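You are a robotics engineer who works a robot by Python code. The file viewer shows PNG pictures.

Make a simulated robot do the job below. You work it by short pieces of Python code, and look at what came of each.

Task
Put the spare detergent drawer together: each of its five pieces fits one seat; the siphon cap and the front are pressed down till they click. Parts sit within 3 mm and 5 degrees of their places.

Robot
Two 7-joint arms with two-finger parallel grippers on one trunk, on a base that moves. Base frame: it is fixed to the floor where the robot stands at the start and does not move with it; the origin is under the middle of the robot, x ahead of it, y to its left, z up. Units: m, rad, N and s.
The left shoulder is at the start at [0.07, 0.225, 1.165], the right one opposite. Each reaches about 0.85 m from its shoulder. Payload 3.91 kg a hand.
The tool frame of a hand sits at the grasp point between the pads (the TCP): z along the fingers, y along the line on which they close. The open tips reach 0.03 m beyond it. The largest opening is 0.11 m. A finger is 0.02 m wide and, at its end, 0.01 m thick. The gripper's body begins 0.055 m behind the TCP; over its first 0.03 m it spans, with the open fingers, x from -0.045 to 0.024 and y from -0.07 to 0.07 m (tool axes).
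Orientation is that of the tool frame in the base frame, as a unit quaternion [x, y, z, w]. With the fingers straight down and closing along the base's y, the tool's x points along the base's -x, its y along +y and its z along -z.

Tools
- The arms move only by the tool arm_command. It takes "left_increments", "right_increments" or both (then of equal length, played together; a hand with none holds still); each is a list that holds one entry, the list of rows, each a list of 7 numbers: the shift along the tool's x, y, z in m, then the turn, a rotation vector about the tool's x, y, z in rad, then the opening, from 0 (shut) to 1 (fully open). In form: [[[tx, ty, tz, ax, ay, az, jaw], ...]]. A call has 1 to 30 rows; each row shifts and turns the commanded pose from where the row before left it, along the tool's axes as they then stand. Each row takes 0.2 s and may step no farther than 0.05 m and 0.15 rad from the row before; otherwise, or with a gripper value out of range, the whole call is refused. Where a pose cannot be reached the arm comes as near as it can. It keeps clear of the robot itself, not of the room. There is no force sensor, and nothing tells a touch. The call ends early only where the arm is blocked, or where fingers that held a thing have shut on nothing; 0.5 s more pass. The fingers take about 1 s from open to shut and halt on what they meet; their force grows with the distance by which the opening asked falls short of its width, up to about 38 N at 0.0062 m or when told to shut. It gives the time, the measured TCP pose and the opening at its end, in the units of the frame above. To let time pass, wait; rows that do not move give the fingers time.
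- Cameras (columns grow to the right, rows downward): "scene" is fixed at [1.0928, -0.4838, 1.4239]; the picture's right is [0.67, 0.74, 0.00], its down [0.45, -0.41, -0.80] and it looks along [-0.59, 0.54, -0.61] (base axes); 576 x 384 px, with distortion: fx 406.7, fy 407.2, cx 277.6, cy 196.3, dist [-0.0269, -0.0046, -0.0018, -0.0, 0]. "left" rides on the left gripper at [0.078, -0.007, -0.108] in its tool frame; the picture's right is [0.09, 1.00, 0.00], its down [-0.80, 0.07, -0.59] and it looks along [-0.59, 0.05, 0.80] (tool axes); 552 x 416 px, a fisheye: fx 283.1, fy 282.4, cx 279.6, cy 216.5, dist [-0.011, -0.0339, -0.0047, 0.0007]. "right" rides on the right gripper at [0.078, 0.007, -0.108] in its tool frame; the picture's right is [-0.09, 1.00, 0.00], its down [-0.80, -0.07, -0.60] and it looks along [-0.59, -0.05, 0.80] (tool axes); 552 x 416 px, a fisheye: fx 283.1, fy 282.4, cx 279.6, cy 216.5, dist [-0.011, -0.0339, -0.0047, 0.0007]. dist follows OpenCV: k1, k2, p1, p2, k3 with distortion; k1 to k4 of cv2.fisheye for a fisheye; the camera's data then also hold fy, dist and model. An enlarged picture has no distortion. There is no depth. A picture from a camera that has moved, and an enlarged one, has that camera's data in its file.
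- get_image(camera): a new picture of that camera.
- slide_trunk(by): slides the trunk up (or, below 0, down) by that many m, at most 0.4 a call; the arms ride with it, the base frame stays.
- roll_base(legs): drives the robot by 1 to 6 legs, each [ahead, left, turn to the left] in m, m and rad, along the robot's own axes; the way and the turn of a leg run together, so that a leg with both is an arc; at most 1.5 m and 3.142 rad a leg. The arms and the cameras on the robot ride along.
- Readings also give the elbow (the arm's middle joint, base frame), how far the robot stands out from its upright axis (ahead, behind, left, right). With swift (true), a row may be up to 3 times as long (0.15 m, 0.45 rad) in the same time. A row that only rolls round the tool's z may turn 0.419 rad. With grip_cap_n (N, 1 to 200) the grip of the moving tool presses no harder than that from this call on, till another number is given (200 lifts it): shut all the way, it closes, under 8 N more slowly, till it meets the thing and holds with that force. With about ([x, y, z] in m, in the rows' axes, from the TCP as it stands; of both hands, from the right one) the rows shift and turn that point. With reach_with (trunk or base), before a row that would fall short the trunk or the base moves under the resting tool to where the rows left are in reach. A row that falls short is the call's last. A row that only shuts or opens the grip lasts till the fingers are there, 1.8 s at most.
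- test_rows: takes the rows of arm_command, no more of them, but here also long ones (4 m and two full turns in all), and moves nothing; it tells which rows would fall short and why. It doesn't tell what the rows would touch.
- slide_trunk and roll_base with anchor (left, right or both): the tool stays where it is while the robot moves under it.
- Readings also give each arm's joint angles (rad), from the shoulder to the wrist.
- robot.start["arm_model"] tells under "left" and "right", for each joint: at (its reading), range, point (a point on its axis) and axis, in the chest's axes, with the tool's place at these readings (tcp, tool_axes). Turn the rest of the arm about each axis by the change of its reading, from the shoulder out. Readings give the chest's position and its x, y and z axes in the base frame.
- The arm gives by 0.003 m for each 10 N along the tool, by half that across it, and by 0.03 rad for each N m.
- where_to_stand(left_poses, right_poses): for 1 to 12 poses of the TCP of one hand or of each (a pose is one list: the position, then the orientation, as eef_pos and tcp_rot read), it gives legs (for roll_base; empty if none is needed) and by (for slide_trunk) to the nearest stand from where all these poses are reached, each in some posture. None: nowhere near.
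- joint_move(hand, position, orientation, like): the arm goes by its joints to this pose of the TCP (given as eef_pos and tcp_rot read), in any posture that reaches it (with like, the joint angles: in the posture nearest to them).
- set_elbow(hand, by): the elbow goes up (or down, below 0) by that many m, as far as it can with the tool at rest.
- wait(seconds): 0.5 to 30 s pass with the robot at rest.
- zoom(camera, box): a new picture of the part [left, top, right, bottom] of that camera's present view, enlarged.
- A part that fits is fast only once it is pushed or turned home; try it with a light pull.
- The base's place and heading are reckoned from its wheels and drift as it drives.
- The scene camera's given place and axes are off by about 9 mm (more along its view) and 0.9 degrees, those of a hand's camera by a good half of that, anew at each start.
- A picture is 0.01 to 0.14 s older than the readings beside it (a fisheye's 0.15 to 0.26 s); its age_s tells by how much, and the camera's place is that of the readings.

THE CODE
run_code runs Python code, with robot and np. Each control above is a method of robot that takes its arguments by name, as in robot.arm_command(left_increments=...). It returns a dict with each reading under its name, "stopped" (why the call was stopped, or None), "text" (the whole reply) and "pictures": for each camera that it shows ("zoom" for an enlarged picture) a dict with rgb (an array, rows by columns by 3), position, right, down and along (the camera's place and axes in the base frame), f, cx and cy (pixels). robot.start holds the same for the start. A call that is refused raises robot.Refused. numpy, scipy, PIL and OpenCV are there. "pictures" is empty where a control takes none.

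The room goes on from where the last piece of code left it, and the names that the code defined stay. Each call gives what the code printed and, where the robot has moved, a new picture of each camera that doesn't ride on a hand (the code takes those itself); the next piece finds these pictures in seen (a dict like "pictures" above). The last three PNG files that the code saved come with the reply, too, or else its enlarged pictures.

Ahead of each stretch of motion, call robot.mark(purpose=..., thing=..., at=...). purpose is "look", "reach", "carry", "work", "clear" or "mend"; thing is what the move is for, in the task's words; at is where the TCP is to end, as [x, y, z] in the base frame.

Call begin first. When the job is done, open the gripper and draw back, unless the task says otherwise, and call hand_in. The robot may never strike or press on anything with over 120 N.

Request:
begin()

```text
The code runs in /workdir/runs/start0.
t: 0.0
left_eef_pos: [0.5627, 0.2311, 1.1645]
left_tcp_rot: [-0.001, 1.0, 0.0, -0.001]
left_opening: 0.11
left_joint angles: [2.498, 0.229, -2.548, 1.157, -1.463, 1.059, 2.086]
left_elbow: [0.2616, 0.2812, 1.3905]
right_eef_pos: [0.4162, -0.2386, 1.0853]
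right_tcp_rot: [0.0, 1.0, 0.0, -0.001]
right_opening: 0.11
right_joint angles: [-0.283, 2.506, 0.569, 2.053, -1.133, 0.799, 2.656]
right_elbow: [0.1535, -0.3933, 1.3973]
trunk travel left (down, up): [-0.66, 0.28]
robot x, y, heading: [-0.0001, 0.002, 0.003]
stands out: [0.613, 0.265, 0.358, 0.473]
chest position: [0.0038, -0.0018, 1.1651]
chest axes: [[1.0, 0.0, -0.0039], [0.0, 1.0, 0.0004], [0.0039, -0.0004, 1.0]]
at 0 s; pictures: scene
```

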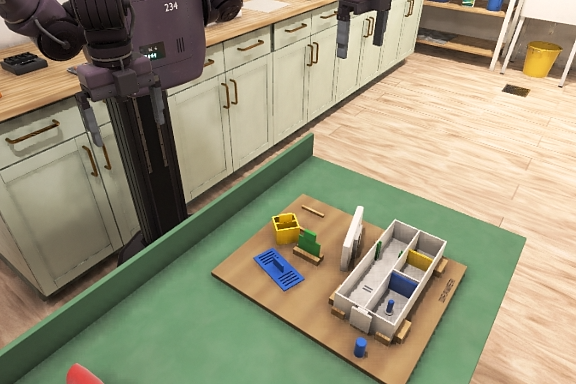

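```python
from PIL import Image
print(robot.start.keys())
print(robot.start['arm_model'])
def save(p,name,scale=1):
    im=Image.fromarray(p['rgb'])
    if scale!=1: im=im.resize((int(im.width*scale),int(im.height*scale)),Image.LANCZOS)
    im.save(name)
z=robot.zoom(camera='scene',box=[200,170,480,384])
print({k:v for k,v in z['pictures']['zoom'].items() if k!='rgb'}, z['pictures']['zoom']['rgb'].shape)
save(z['pictures']['zoom'],'z0.png')
L=robot.get_image(camera='left');R=robot.get_image(camera='right')
print({k:v for k,v in L['pictures']['left'].items() if k!='rgb'})
save(L['pictures']['left'],'l0.png',2);save(R['pictures']['right'],'r0.png',2)
```

```text
dict_keys(['stopped', 'text', 't', 'left_eef_pos', 'left_tcp_rot', 'left_opening', 'left_joint angles', 'left_elbow', 'right_eef_pos', 'right_tcp_rot', 'right_opening', 'right_joint angles', 'right_elbow', 'trunk travel left (down, up)', 'robot x, y, heading', 'stands out', 'chest position', 'chest axes', 'pictures', 'arm_model'])
{'left': {'at': [2.49687, 0.22794, -2.54888, 1.15646, -1.46189, 1.05976, 2.08549], 'range': [[-1.15192, 2.96706], [-0.40143, 2.56563], [-2.56563, 2.56563], [0.03491, 2.51327], [-1.46608, 1.46608], [-2.00713, 2.00713], [-3.00197, 3.00197]], 'point': [[0.0654, 0.1554, 0.0004], [0.0654, 0.2254, 0.0004], [0.1178, 0.2458, 0.0706], [0.2549, 0.2824, 0.2267], [0.5196, 0.1749, 0.2309], [0.5521, 0.2318, 0.1944], [0.5524, 0.2318, 0.1394]], 'axis': [[0.0, -1.0, 0.0004], [-0.8016, 0.0002, 0.5978], [-0.5824, -0.2262, -0.7808], [0.3357, 0.8078, -0.4845], [-0.235, -0.4262, -0.8736], [-0.8703, 0.4925, -0.0062], [-0.0067, 0.0006, 1.0]], 'slides': [False, False, False, False, False, False, False], 'tcp': [0.5534, 0.2317, 0.0044], 'tool_axes': [[-1.0, 0.0003, -0.0067], [0.0003, 1.0, -0.0006], [0.0067, -0.0006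, -1.0]]}, 'right': {'at': [-0.28239, 2.50664, 0.56968, 2.05216, -1.13254, 0.79954, 2.65709], 'range': [[-1.15192, 2.96706], [-0.40143, 2.56563], [-2.56563, 2.56563], [0.03491, 2.51327], [-1.46608, 1.46608], [-2.00713, 2.00713], [-3.00197, 3.00197]], 'point': [[0.0654, -0.1546, 0.0005], [0.0654, -0.2246, 0.0005], [0.0853, -0.2779, 0.0702], [0.1498, -0.3937, 0.2343], [0.3595, -0.2123, 0.1658], [0.4075, -0.2374, 0.1138], [0.4079, -0.2374, 0.0588]], 'axis': [[0.0, -1.0, 0.0004], [-0.9615, 0.0001, 0.2749], [0.2214, -0.5929, 0.7743], [-0.3812, 0.6782, 0.6283], [0.6118, -0.3244, 0.7214], [0.4658, 0.8849, 0.0029], [0.0069, -0.0004, -1.0]], 'slides': [False, False, False, False, False, False, False], 'tcp': [0.4088, -0.2374, -0.0762], 'tool_axes': [[-1.0, 0.0001, -0.0069], [0.0001, 1.0, -0.0004], [0.0069, -0.0004, -1.0]]}}
{'position': array([ 1.0928, -0.4838,  1.4239]), 'right': array([0.6731, 0.7396, 0.    ]), 'down': array([ 0.4477, -0.4075, -0.7959]), 'along': array([-0.5886,  0.5357, -0.6054]), 'f': 719.5, 'cx': 175.3, 'cy': 46.4, 'age_s': 0.105} (384, 576, 3)
{'position': array([0.4849, 0.2241, 1.2736]), 'right': array([-8.730e-02,  9.961e-01,  8.000e-04]), 'down': array([0.8023, 0.0698, 0.5928]), 'along': array([ 0.5905,  0.0524, -0.8054]), 'f': 283.1, 'cx': 279.6, 'cy': 216.5, 'fy': 282.4, 'dist': array([-0.011 , -0.0339, -0.0047,  0.0007]), 'model': 'fisheye', 'age_s': 0.239}
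at 0 s; pictures: z0.png, l0.png, r0.png
```

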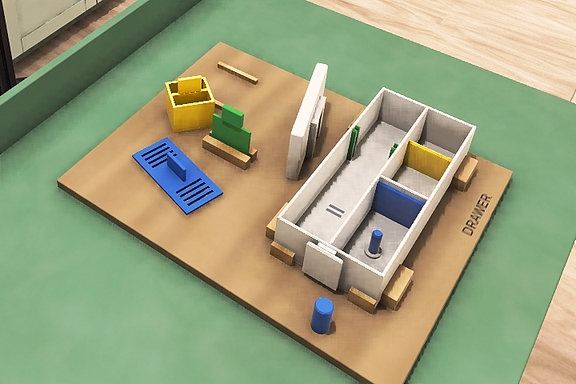

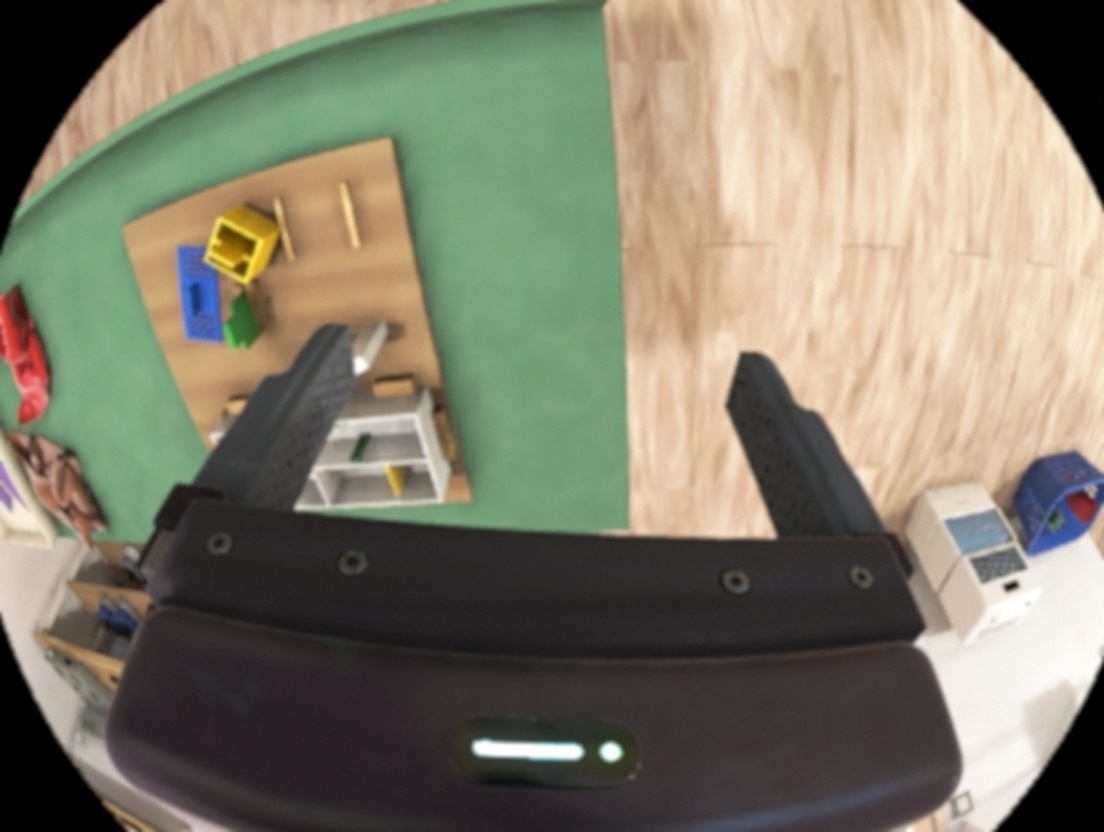

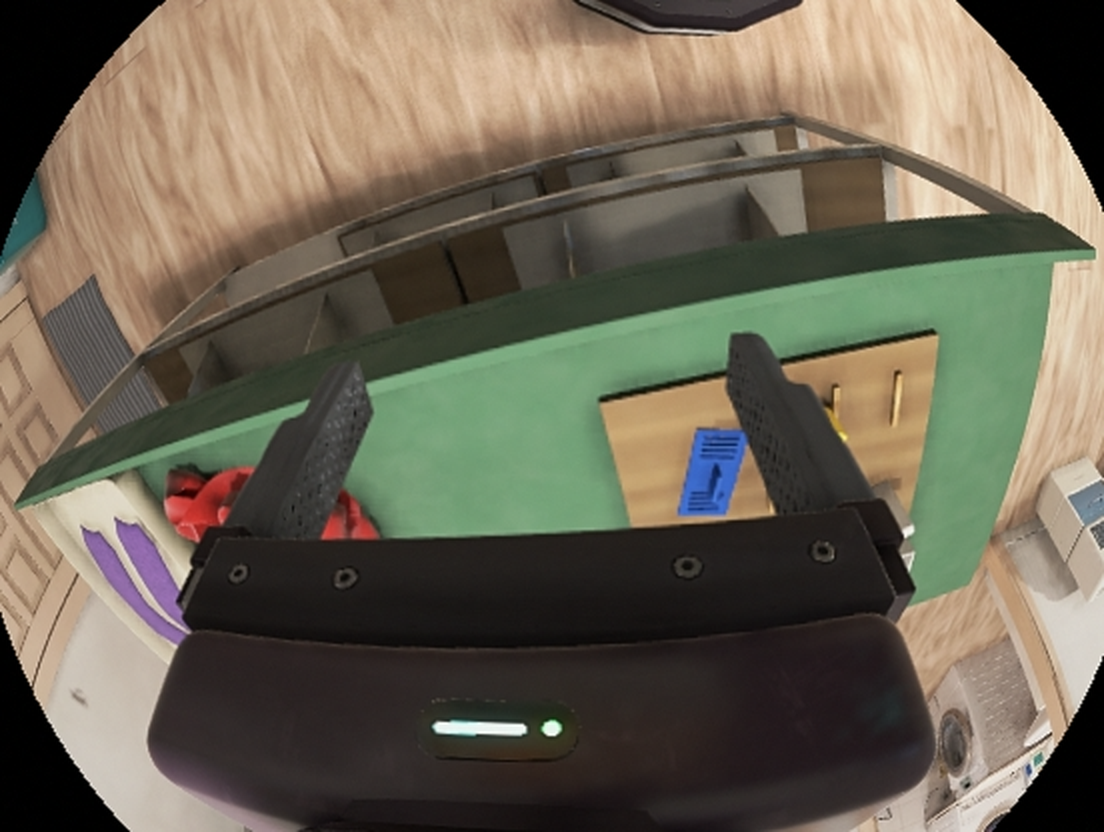

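```python
def zs(cam,box,name=None,scale=2):
    z=robot.zoom(camera=cam,box=box)['pictures']['zoom']
    if name: save(z,name,scale)
    return z
S={}
S['dr1']=zs('scene',[325,265,421,329],'a.png')
S['dr2']=zs('scene',[360,215,456,279],'b.png')
S['dr3']=zs('scene',[325,300,421,364],'c.png')
for k in S: print({a:v for a,v in S[k].items() if a!='rgb'})
```

```text
{'position': array([ 1.0928, -0.4838,  1.4239]), 'right': array([0.6731, 0.7396, 0.    ]), 'down': array([ 0.4477, -0.4075, -0.7959]), 'along': array([-0.5886,  0.5357, -0.6054]), 'f': 2405.0, 'cx': -279.9, 'cy': -407.0, 'age_s': 0.105}
{'position': array([ 1.0928, -0.4838,  1.4239]), 'right': array([0.6731, 0.7396, 0.    ]), 'down': array([ 0.4477, -0.4075, -0.7959]), 'along': array([-0.5886,  0.5357, -0.6054]), 'f': 2411.4, 'cx': -489.5, 'cy': -110.9, 'age_s': 0.105}
{'position': array([ 1.0928, -0.4838,  1.4239]), 'right': array([0.6731, 0.7396, 0.    ]), 'down': array([ 0.4477, -0.4075, -0.7959]), 'along': array([-0.5886,  0.5357, -0.6054]), 'f': 2386.0, 'cx': -276.5, 'cy': -609.9, 'age_s': 0.105}
at 0 s; pictures: a.png, b.png, c.png
```

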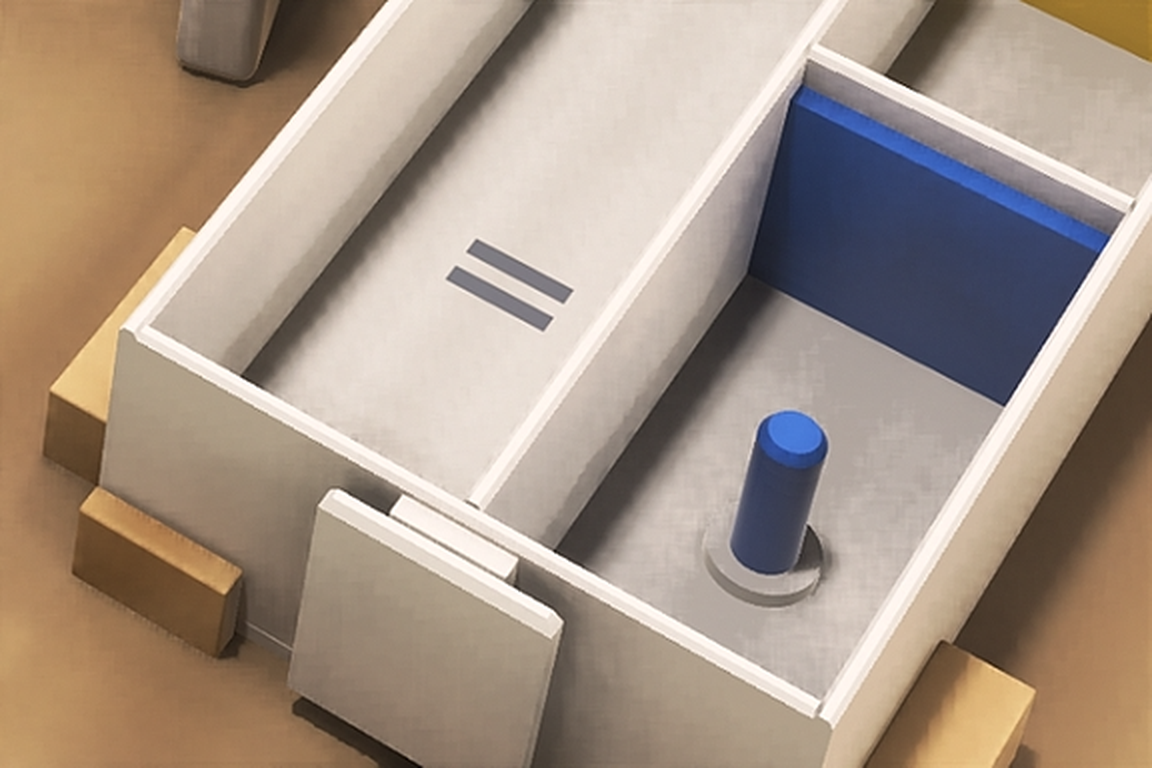

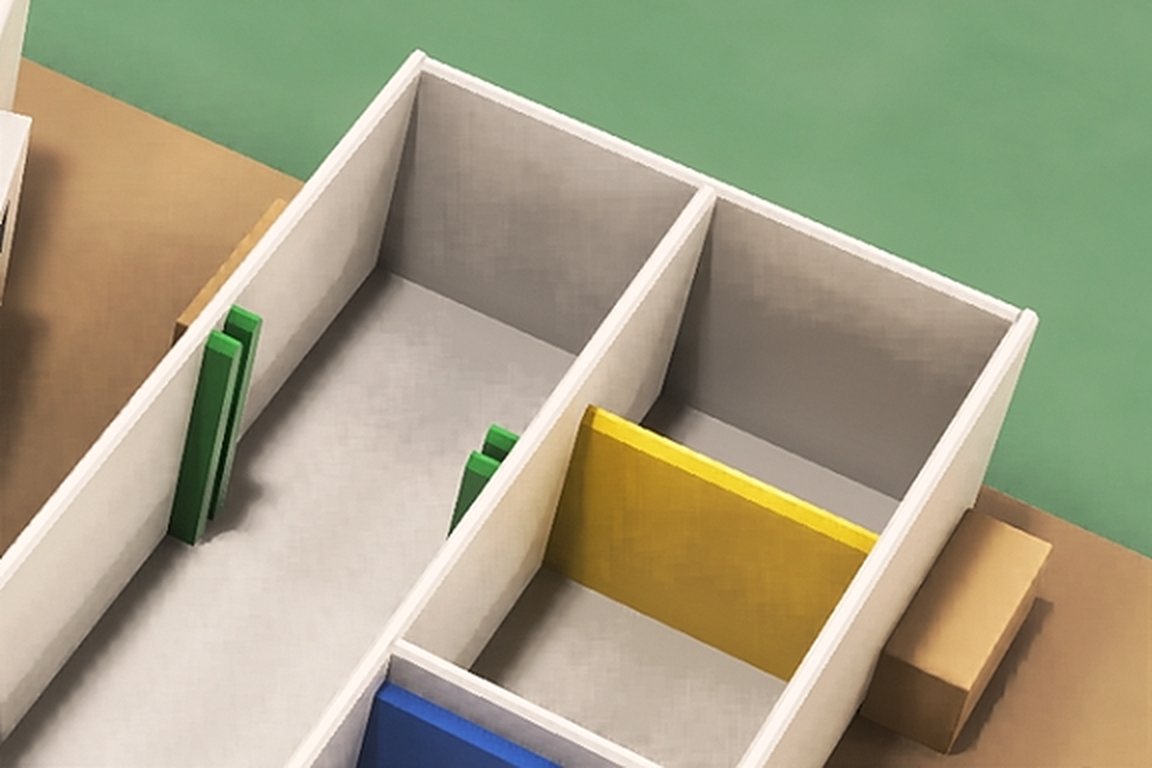

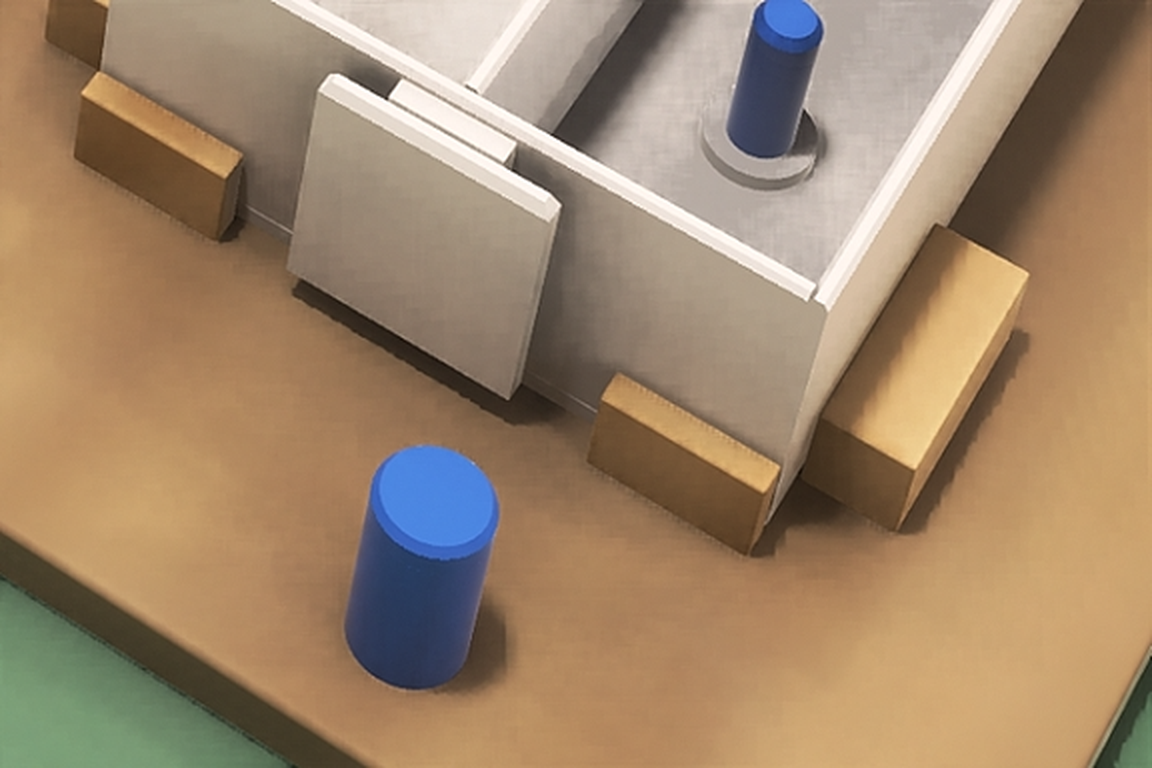

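```python
S['p1']=zs('scene',[250,200,346,264],'a.png')
S['p2']=zs('scene',[240,235,336,299],'b.png')
S['p3']=zs('scene',[300,200,414,276],'c.png')
```

```text
at 0 s; pictures: a.png, b.png, c.png
```

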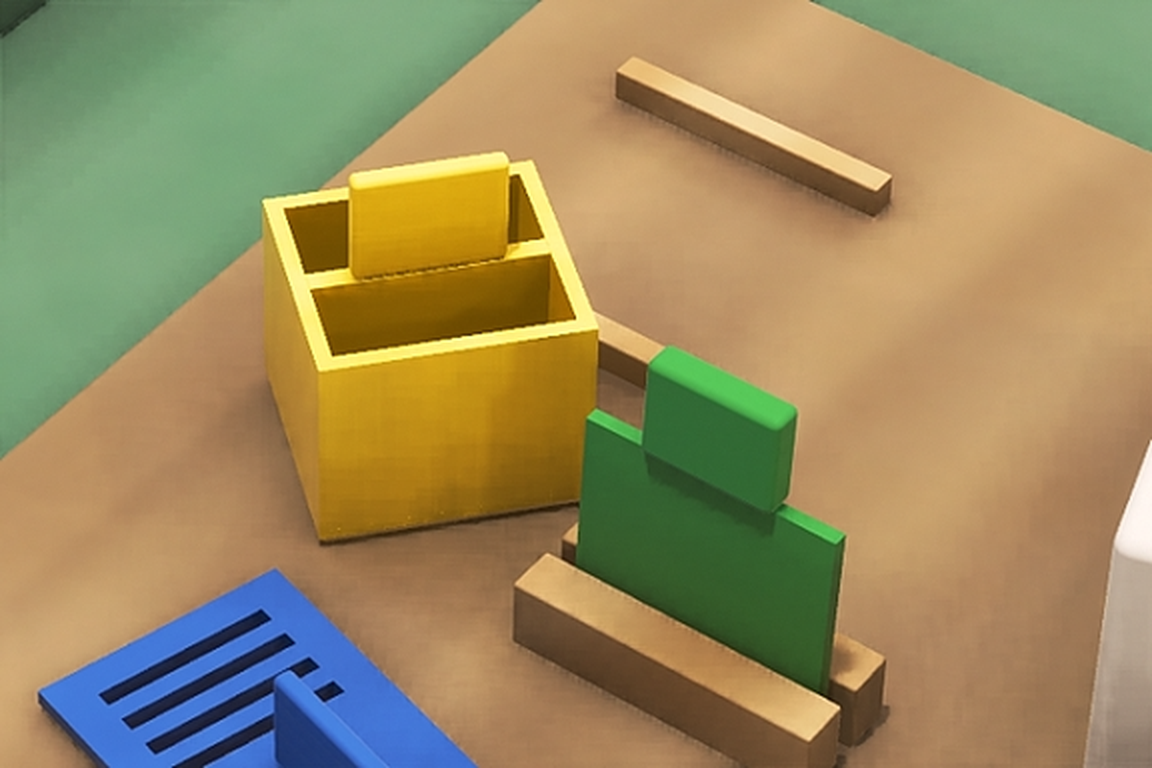

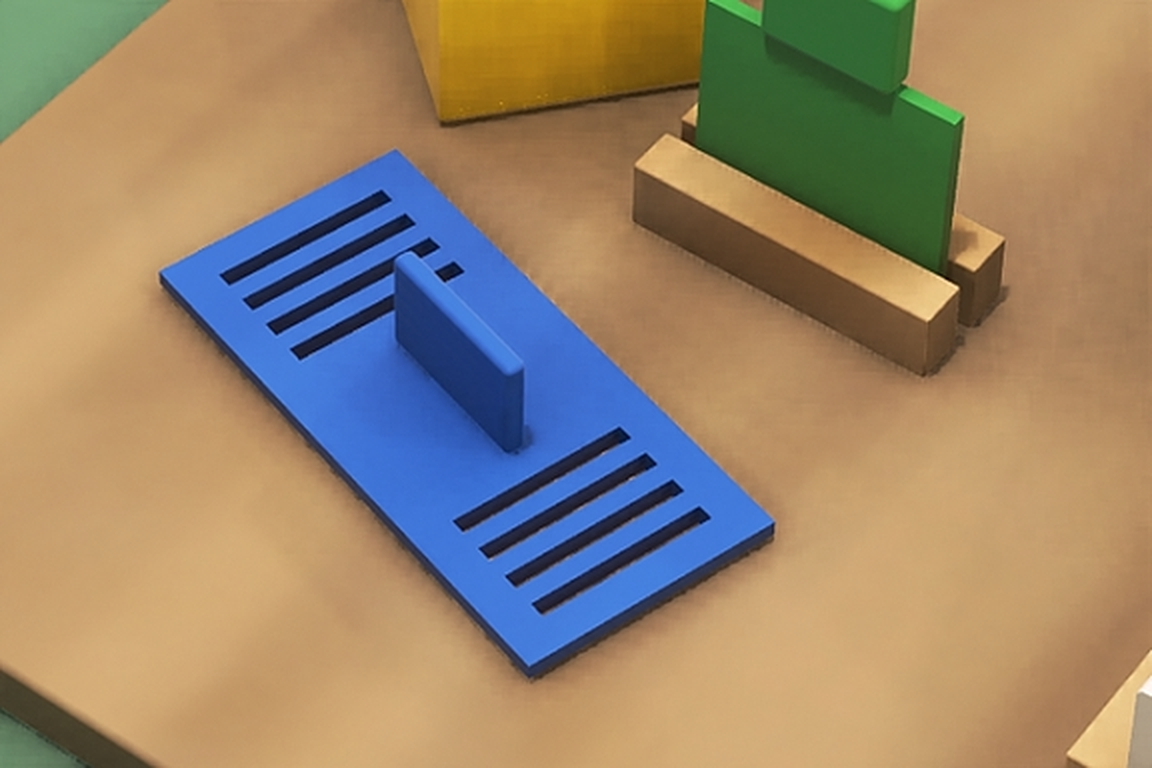

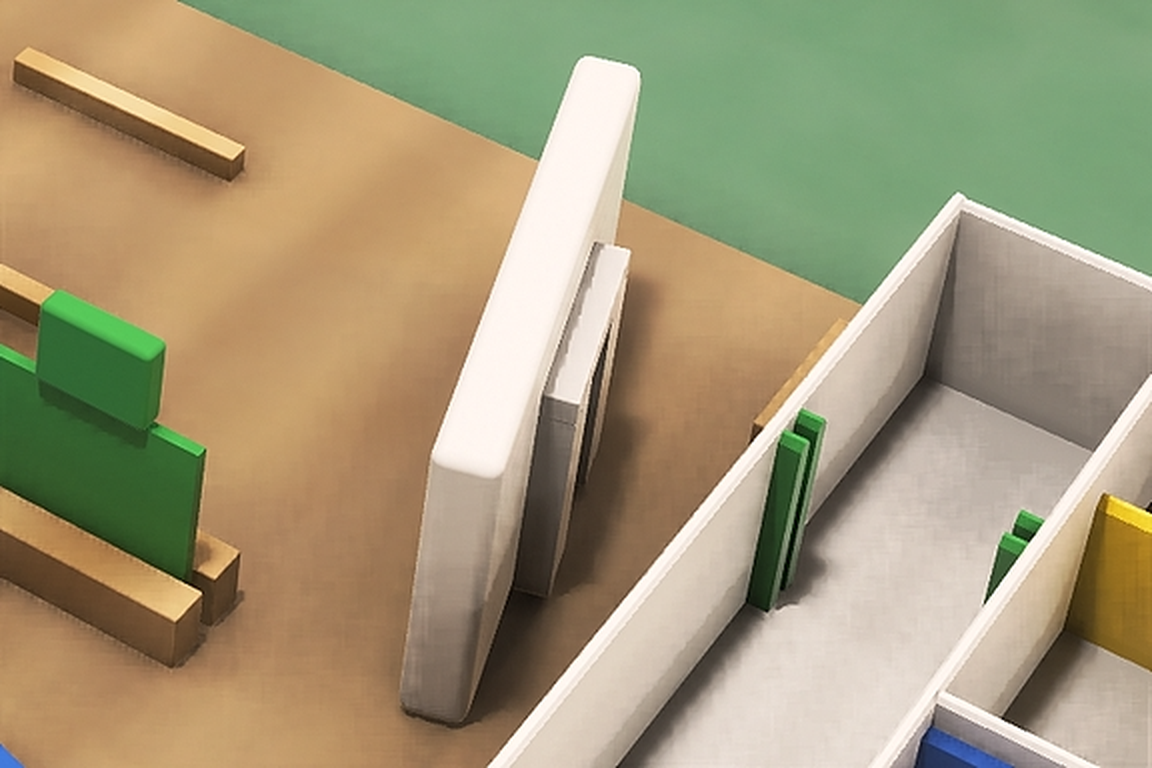

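```python
S['l1']=zs('left',[50,60,220,188],'a.png')
S['l2']=zs('left',[130,170,250,260],'b.png')
S['r1']=zs('right',[290,150,480,293],'c.png')
for k in ['l1','l2','r1']: print({a:v for a,v in S[k].items() if a!='rgb'},S[k]['rgb'].shape)
```

```text
{'position': array([0.4849, 0.2241, 1.2736]), 'right': array([-8.730e-02,  9.961e-01,  8.000e-04]), 'down': array([0.8023, 0.0698, 0.5928]), 'along': array([ 0.5905,  0.0524, -0.8054]), 'f': 461.2, 'cx': 650.7, 'cy': 521.9, 'age_s': 0.239} (552, 552, 3)
{'position': array([0.4849, 0.2241, 1.2736]), 'right': array([-8.730e-02,  9.961e-01,  8.000e-04]), 'down': array([0.8023, 0.0698, 0.5928]), 'along': array([ 0.5905,  0.0524, -0.8054]), 'f': 1125.8, 'cx': 669.8, 'cy': 282.7, 'age_s': 0.239} (552, 552, 3)
{'position': array([ 0.3396, -0.2321,  1.1936]), 'right': array([ 0.0884,  0.9961, -0.0017]), 'down': array([ 0.8012, -0.07  ,  0.5942]), 'along': array([ 0.5917, -0.0539, -0.8044]), 'f': 631.0, 'cx': -23.3, 'cy': 260.4, 'age_s': 0.175} (552, 552, 3)
at 0 s; pictures: a.png, b.png, c.png
```

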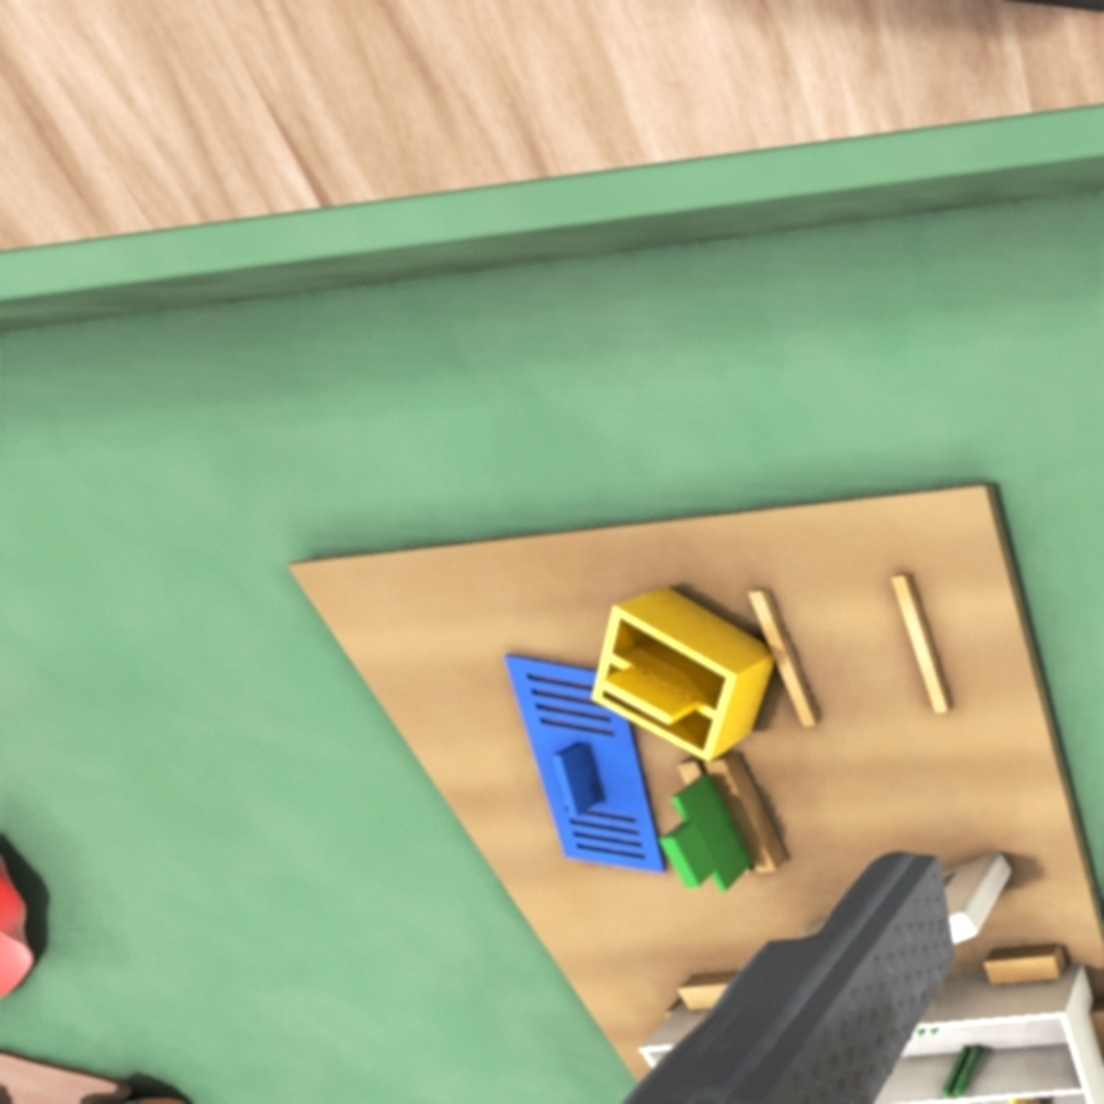

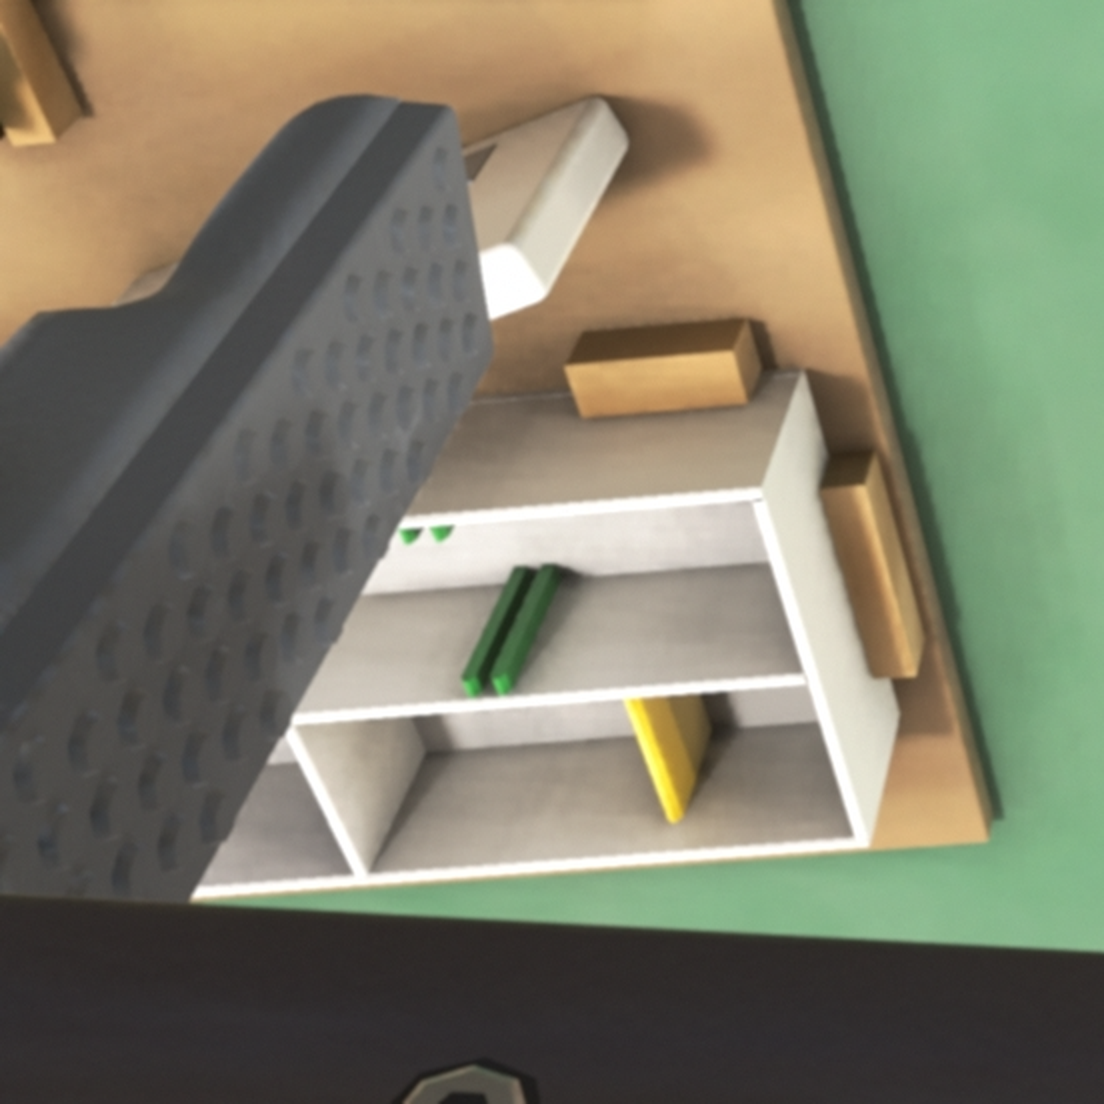

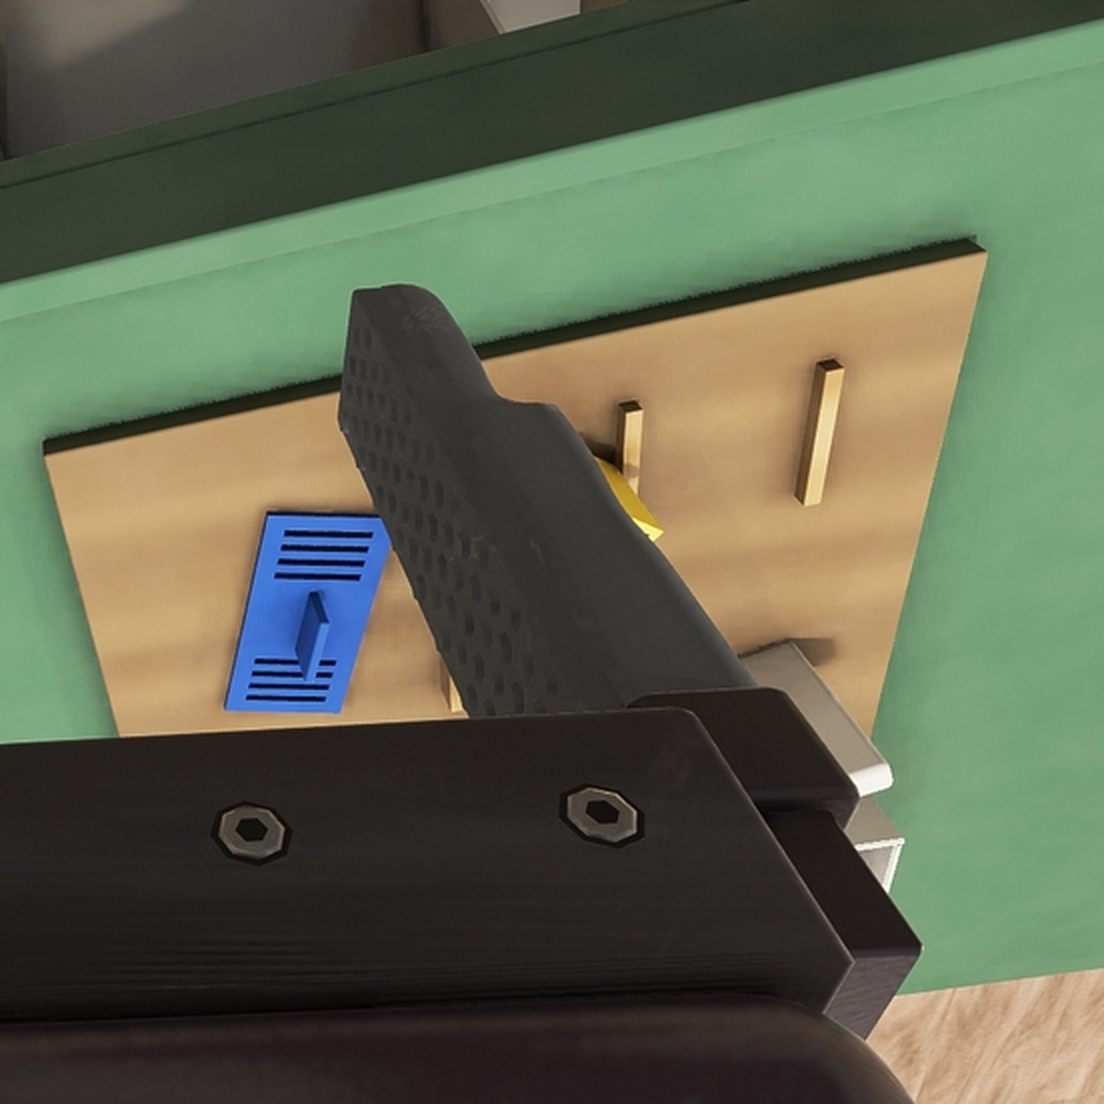

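```python
from scipy.spatial.transform import Rotation as Rot
from scipy.optimize import least_squares
np.set_printoptions(precision=4,suppress=True,linewidth=150)
S['z0']=z['pictures']['zoom']
def ray(p,U,V,sc=2):
    u=(U+0.5)/sc-0.5; v=(V+0.5)/sc-0.5
    d=p['along']+p['right']*(u-p['cx'])/p['f']+p['down']*(v-p['cy'])/p['f']
    return np.array(p['position']),d/np.linalg.norm(d)
def tri(rs):
    A=np.zeros((3,3));b=np.zeros(3)
    for o,d in rs:
        M=np.eye(3)-np.outer(d,d);A+=M;b+=M@o
    X=np.linalg.solve(A,b)
    return X,[round(1000*np.linalg.norm(np.cross(X-o,d)),1) for o,d in rs]
def onz(r,z):
    o,d=r;return o+d*(z-o[2])/d[2]
print('board c1',tri([ray(S['z0'],57,181,1),ray(S['l1'],289,566),ray(S['r1'],45,456)]))
print('board c2',tri([ray(S['z0'],220,42,1),ray(S['l1'],986,487),ray(S['r1'],986,252)]))
print('lid c',tri([ray(S['p2'],161,272),ray(S['l1'],506,656),ray(S['r1'],267,516)]))
print('lid c',tri([ray(S['p2'],531,665),ray(S['l1'],566,856),ray(S['r1'],225,710)]))
print('lid c',tri([ray(S['p2'],774,521),ray(S['l1'],662,871),ray(S['r1'],341,712)]))
print('drawer far',tri([ray(S['dr2'],418,50),ray(S['l2'],762,490)]))
print('drawer far2',tri([ray(S['dr2'],1036,314),ray(S['l2'],866,846)]))
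```

```text
board c1 (array([ 0.5953, -0.2174,  0.8156]), [np.float64(6.0), np.float64(1.3), np.float64(5.8)])
board c2 (array([0.5409, 0.0939, 0.8163]), [np.float64(9.7), np.float64(2.6), np.float64(9.5)])
lid c (array([ 0.626 , -0.1349,  0.82  ]), [np.float64(8.0), np.float64(0.3), np.float64(7.7)])
lid c (array([ 0.7288, -0.146 ,  0.8181]), [np.float64(8.9), np.float64(1.3), np.float64(8.1)])
lid c (array([ 0.7339, -0.0975,  0.8184]), [np.float64(9.4), np.float64(1.9), np.float64(8.1)])
drawer far (array([0.7763, 0.1275, 0.8713]), [np.float64(6.5), np.float64(6.5)])
drawer far2 (array([0.8837, 0.1459, 0.87  ]), [np.float64(7.3), np.float64(7.3)])
at 0 s; pictures: none, as the robot has not moved
```

```python
import cv2
sc0=robot.start['pictures']['scene']
print({a:v for a,v in sc0.items() if a!='rgb'})
def rayraw(p,U,V,sc=1):
    u=(U+0.5)/sc-0.5; v=(V+0.5)/sc-0.5
    K=np.array([[p['f'],0,p['cx']],[0,p.get('fy',p['f']),p['cy']],[0,0,1.]])
    pt=np.array([[[u,v]]],float)
    if p.get('model')=='fisheye': x,y=cv2.fisheye.undistortPoints(pt,K,np.array(p['dist'],float))[0,0]
    elif 'dist' in p: x,y=cv2.undistortPoints(pt,K,np.array(p['dist'],float))[0,0]
    else: x,y=(u-p['cx'])/p['f'],(v-p['cy'])/p['f']
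    d=p['along']+p['right']*x+p['down']*y
    return np.array(p['position']),d/np.linalg.norm(d)
for n,(u,v) in dict(farcorner=(526,238),faredge=(470,383),rimbase=(313,157),rimbase2=(20,383)).items(): print(n,onz(rayraw(sc0,u,v),0.805))
l0=L['pictures']['left'];r0=R['pictures']['right']
for n,(u,v) in dict(base1=(690,35),base2=(750,33),base3=(800,5),base4=(580,5),leg=(790,115)).items(): print(n,onz(rayraw(r0,u,v,2),0.0),onz(rayraw(r0,u,v,2),0.15),onz(rayraw(r0,u,v,2),0.25))
print('rim top',tri([rayraw(sc0,313,134),rayraw(r0,1094,258,2)]))
for n,(u,v) in dict(a=(1044,213),b=(20,500),c=(40,468),d=(970,585)).items(): print(n,onz(rayraw(r0,u,v,2),0.805),onz(rayraw(r0,u,v,2),0.87))
for n,(u,v) in dict(cab1=(200,200),cab2=(412,55),bucket=(535,77),drain=(516,91),shelf=(492,70),sinkleg=(503,73)).items(): print(n,onz(rayraw(sc0,u,v),0))
zs('scene',[0,0,576,384],'a.png')
zs('right',[0,0,552,300],'b.png')
zs('left',[276,100,552,416],'c.png')
```

```text
{'position': array([ 1.0928, -0.4838,  1.4239]), 'right': array([0.6731, 0.7396, 0.    ]), 'down': array([ 0.4477, -0.4075, -0.7959]), 'along': array([-0.5886,  0.5357, -0.6054]), 'f': 406.7, 'cx': 277.6, 'cy': 196.3, 'fy': 407.2, 'dist': array([-0.0269, -0.0046, -0.0018, -0.    ,  0.    ]), 'model': 'radial', 'age_s': 0.105}
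farcorner [0.9796 0.3705 0.805 ]
faredge [ 1.0568 -0.0396  0.805 ]
rimbase [0.4217 0.2648 0.805 ]
rimbase2 [ 0.5783 -0.5685  0.805 ]
base1 [0.2499 0.0356 0.    ] [0.2612 0.002  0.15  ] [ 0.2687 -0.0204  0.25  ]
base2 [0.2357 0.1653 0.    ] [0.2488 0.1154 0.15  ] [0.2575 0.0821 0.25  ]
base3 [0.1483 0.2876 0.    ] [0.1723 0.2223 0.15  ] [0.1883 0.1788 0.25  ]
base4 [ 0.1778 -0.1799  0.    ] [ 0.1982 -0.1865  0.15  ] [ 0.2117 -0.1908  0.25  ]
leg [0.4204 0.2497 0.    ] [0.4103 0.1892 0.15  ] [0.4035 0.1488 0.25  ]
rim top (array([0.4244, 0.2507, 0.8753]), [np.float64(9.9), np.float64(9.9)])
a [0.409  0.2156 0.805 ] [0.3974 0.1407 0.87  ]
b [ 0.6847 -1.1676  0.805 ] [ 0.627  -1.0111  0.87  ]
c [ 0.6219 -1.0042  0.805 ] [ 0.5747 -0.8751  0.87  ]
d [0.9604 0.3287 0.805 ] [0.8566 0.2349 0.87  ]
cab1 [-0.5644  0.4242  0.    ]
cab2 [-1.1681  3.5235  0.    ]
bucket [-0.0213  3.8711  0.    ]
drain [-0.0035  3.3827  0.    ]
shelf [-0.3851  3.7355  0.    ]
sinkleg [-0.2754  3.7376  0.    ]
at 0 s; pictures: a.png, b.png, c.png
```

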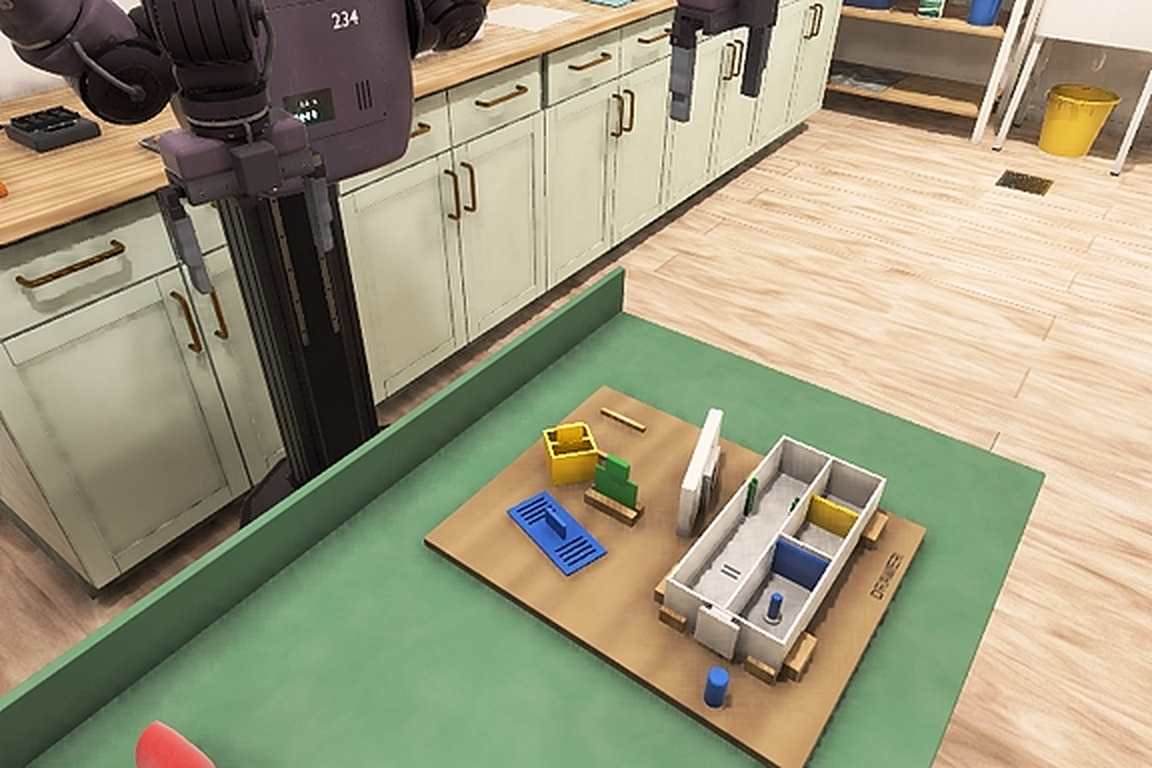

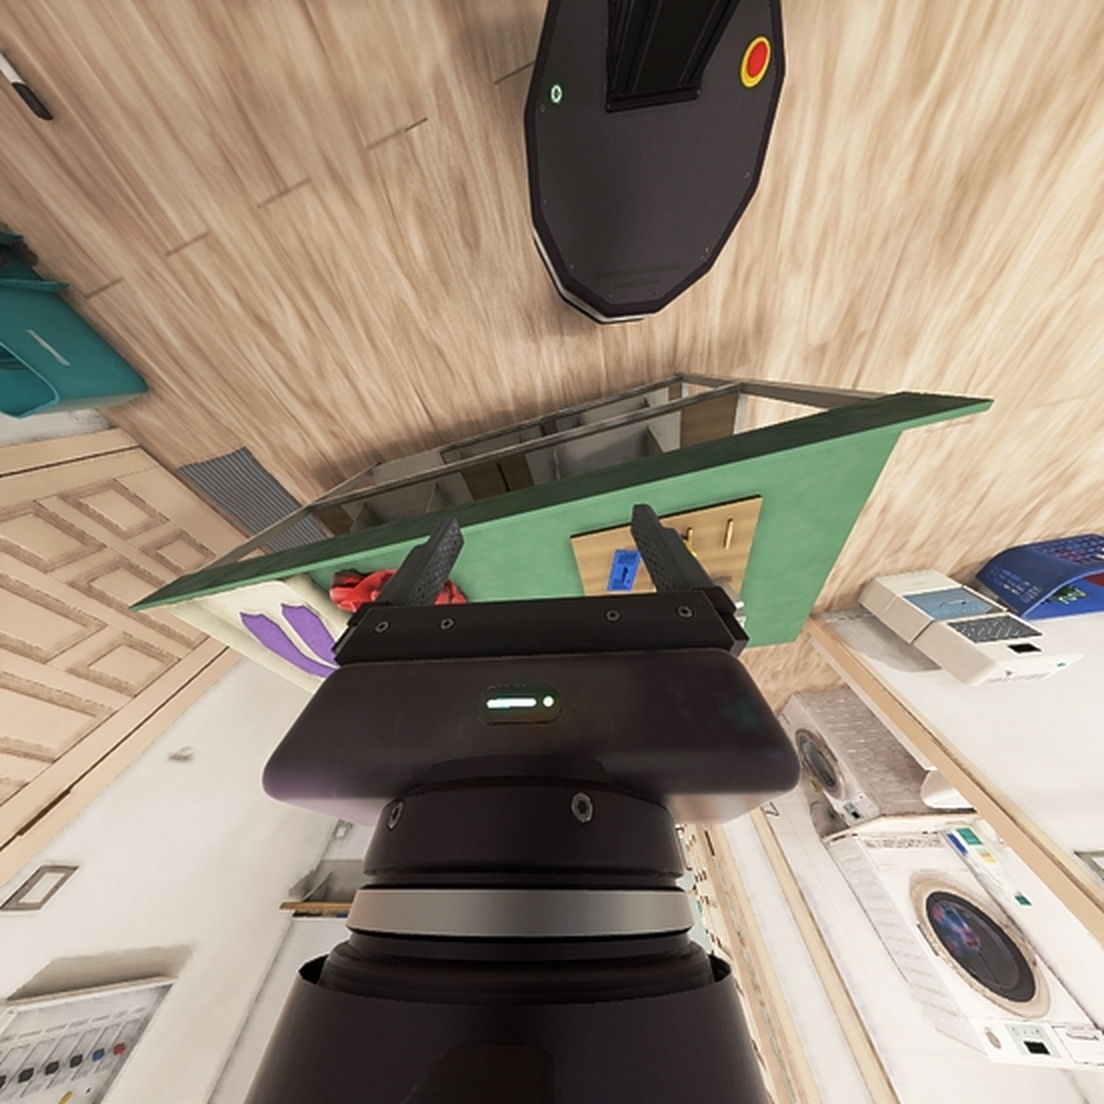

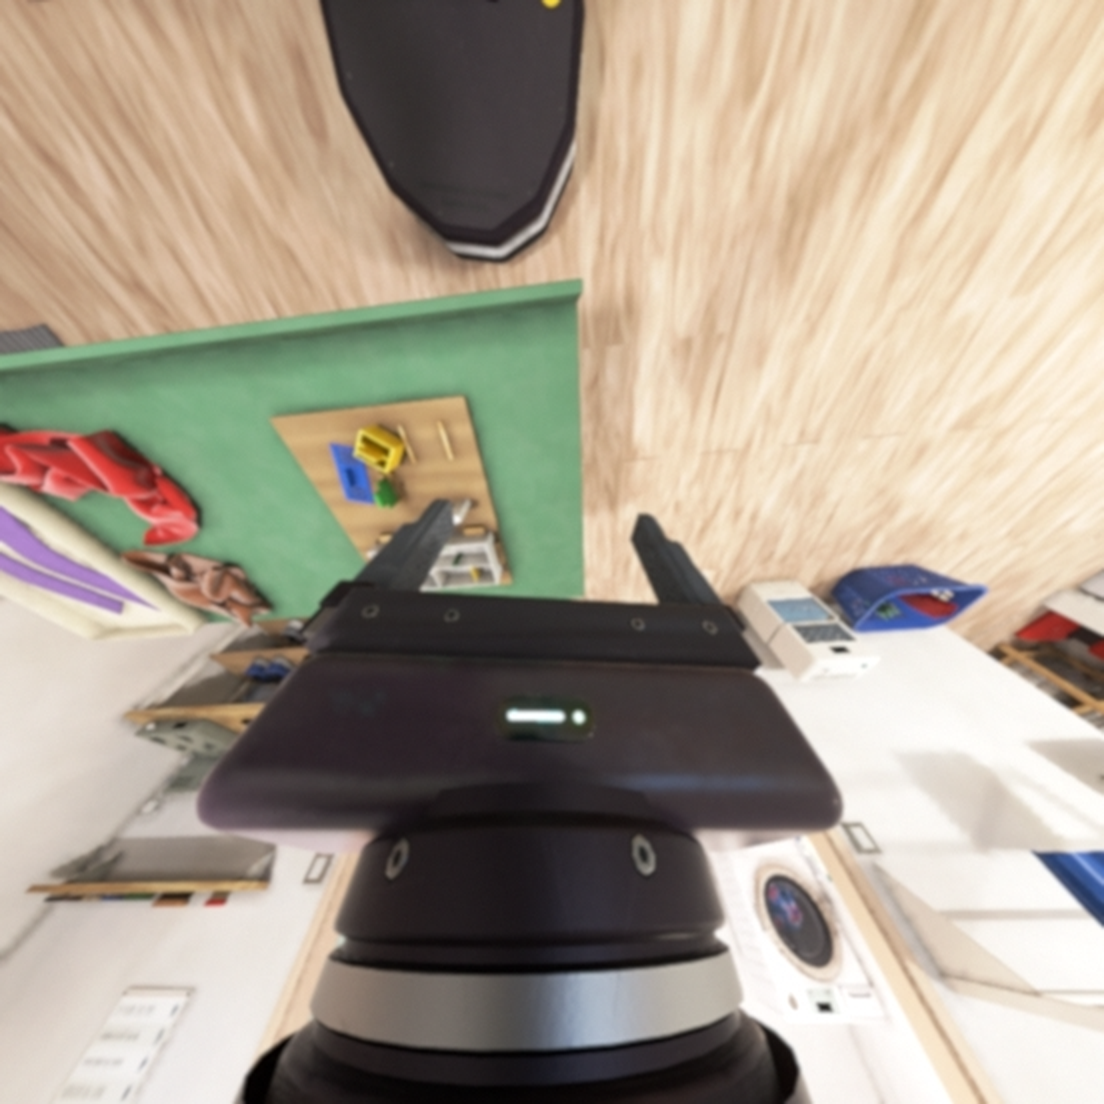

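```python
zb=0.816
def P(k,U,V,z): return onz(ray(S[k],U,V),z)
def vert(k,Ub,Vb,Ut,Vt,z0=zb,k2=None):
    b=P(k,Ub,Vb,z0);o,d=ray(S[k2 or k],Ut,Vt)
    s=np.dot(b[:2]-o[:2],d[:2])/np.dot(d[:2],d[:2]);t=o+s*d
    return b,t[2]-z0,np.linalg.norm(t[:2]-b[:2])
print('cap',vert('dr3',409,630,435,500))
print('yellow',vert('p1',320,542,319,372))
h=vert('p1',320,542,319,372)[1]
Y=[P('p1',u,v,zb+h) for u,v in [(319,372),(598,326),(531,160),(262,199)]]
for i in range(4): d=Y[(i+1)%4]-Y[i];print(Y[i],np.linalg.norm(d),np.degrees(np.arctan2(d[1],d[0])))
print('front',vert('p3',402,708,432,462))
h=vert('p3',402,708,432,462)[1]
F=[P('p3',u,v,zb+h) for u,v in [(431,464),(503,477),(641,67),(580,54)]]
for i in range(4): d=F[(i+1)%4]-F[i];print(F[i],np.linalg.norm(d),np.degrees(np.arctan2(d[1],d[0])))
print('drawer',vert('dr3',768,527,828,305))
h=vert('dr3',768,527,828,305)[1]
D=[P(k,u,v,zb+h) for k,u,v in [('dr1',120,329),('dr3',828,305),('dr2',1037,315),('dr2',417,50)]]
for i in range(4): d=D[(i+1)%4]-D[i];print(D[i],np.linalg.norm(d),np.degrees(np.arctan2(d[1],d[0])))
Ld=[P('p2',u,v,zb+0.003) for u,v in [(161,272),(531,665),(774,521),(396,150)]]
for i in range(4): d=Ld[(i+1)%4]-Ld[i];print(Ld[i],np.linalg.norm(d),np.degrees(np.arctan2(d[1],d[0])))
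for n,a in dict(cross=('dr2',396,643,zb+h),back=('dr2',712,190,zb+h),yb=('dr2',544,563,zb+0.003),backb=('dr2',661,393,zb+0.003),blueb=('dr1',749,275,zb+0.003),peg=('dr1',764,545,zb+0.006)).items(): print(n,P(*a))
```

```text
cap (array([ 0.9069, -0.1334,  0.816 ]), np.float64(0.03121466740807155), np.float64(0.0002864806757740017))
yellow (array([ 0.6277, -0.0633,  0.816 ]), np.float64(0.04066784252158806), np.float64(0.00011397450745457287))
[ 0.6277 -0.0634  0.8567] 0.05022941683697822 61.45980529583228
[ 0.6517 -0.0193  0.8567] 0.04660673078579437 150.383707045443
[0.6111 0.0038 0.8567] 0.05016242755821924 -119.60716204656912
[ 0.5863 -0.0398  0.8567] 0.047542098418468896 -29.686350222254998
front (array([ 0.7658, -0.0181,  0.816 ]), np.float64(0.06741667502589654), np.float64(0.0006109914255912428))
[ 0.7655 -0.0191  0.8834] 0.013509912804296555 32.8240885794918
[ 0.7769 -0.0117  0.8834] 0.13141075819428297 116.92188893843402
[0.7174 0.1054 0.8834] 0.01297883714996503 -152.1732687789394
[0.7059 0.0994 0.8834] 0.13259583449971596 -63.277346422220575
drawer (array([ 0.9311, -0.083 ,  0.816 ]), np.float64(0.051987014151418376), np.float64(0.0005791533142128581))
[ 0.8219 -0.1036  0.868 ] 0.11060584829355125 10.630786173453892
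[ 0.9306 -0.0832  0.868 ] 0.24388314496737676 100.41142401270692
[0.8865 0.1567 0.868 ] 0.11055373254837428 -170.0672135948676
[0.7776 0.1376 0.868 ] 0.24523014806830998 -79.60146423310738
[ 0.6249 -0.1254  0.819 ] 0.10579876805059395 -6.145203602074776
[ 0.7301 -0.1367  0.819 ] 0.049694285944436464 84.29889741478408
[ 0.735  -0.0873  0.819 ] 0.10573247400414165 173.75195448571773
[ 0.6299 -0.0758  0.819 ] 0.049883593624099096 -95.77913016998843
cross [0.8576 0.0167 0.868 ]
back [0.8331 0.1439 0.868 ]
yb [0.8431 0.0948 0.819 ]
backb [0.8337 0.1454 0.819 ]
blueb [0.8585 0.0126 0.819 ]
peg [ 0.892  -0.0313  0.822 ]
at 0 s; pictures: none, as the robot has not moved
```

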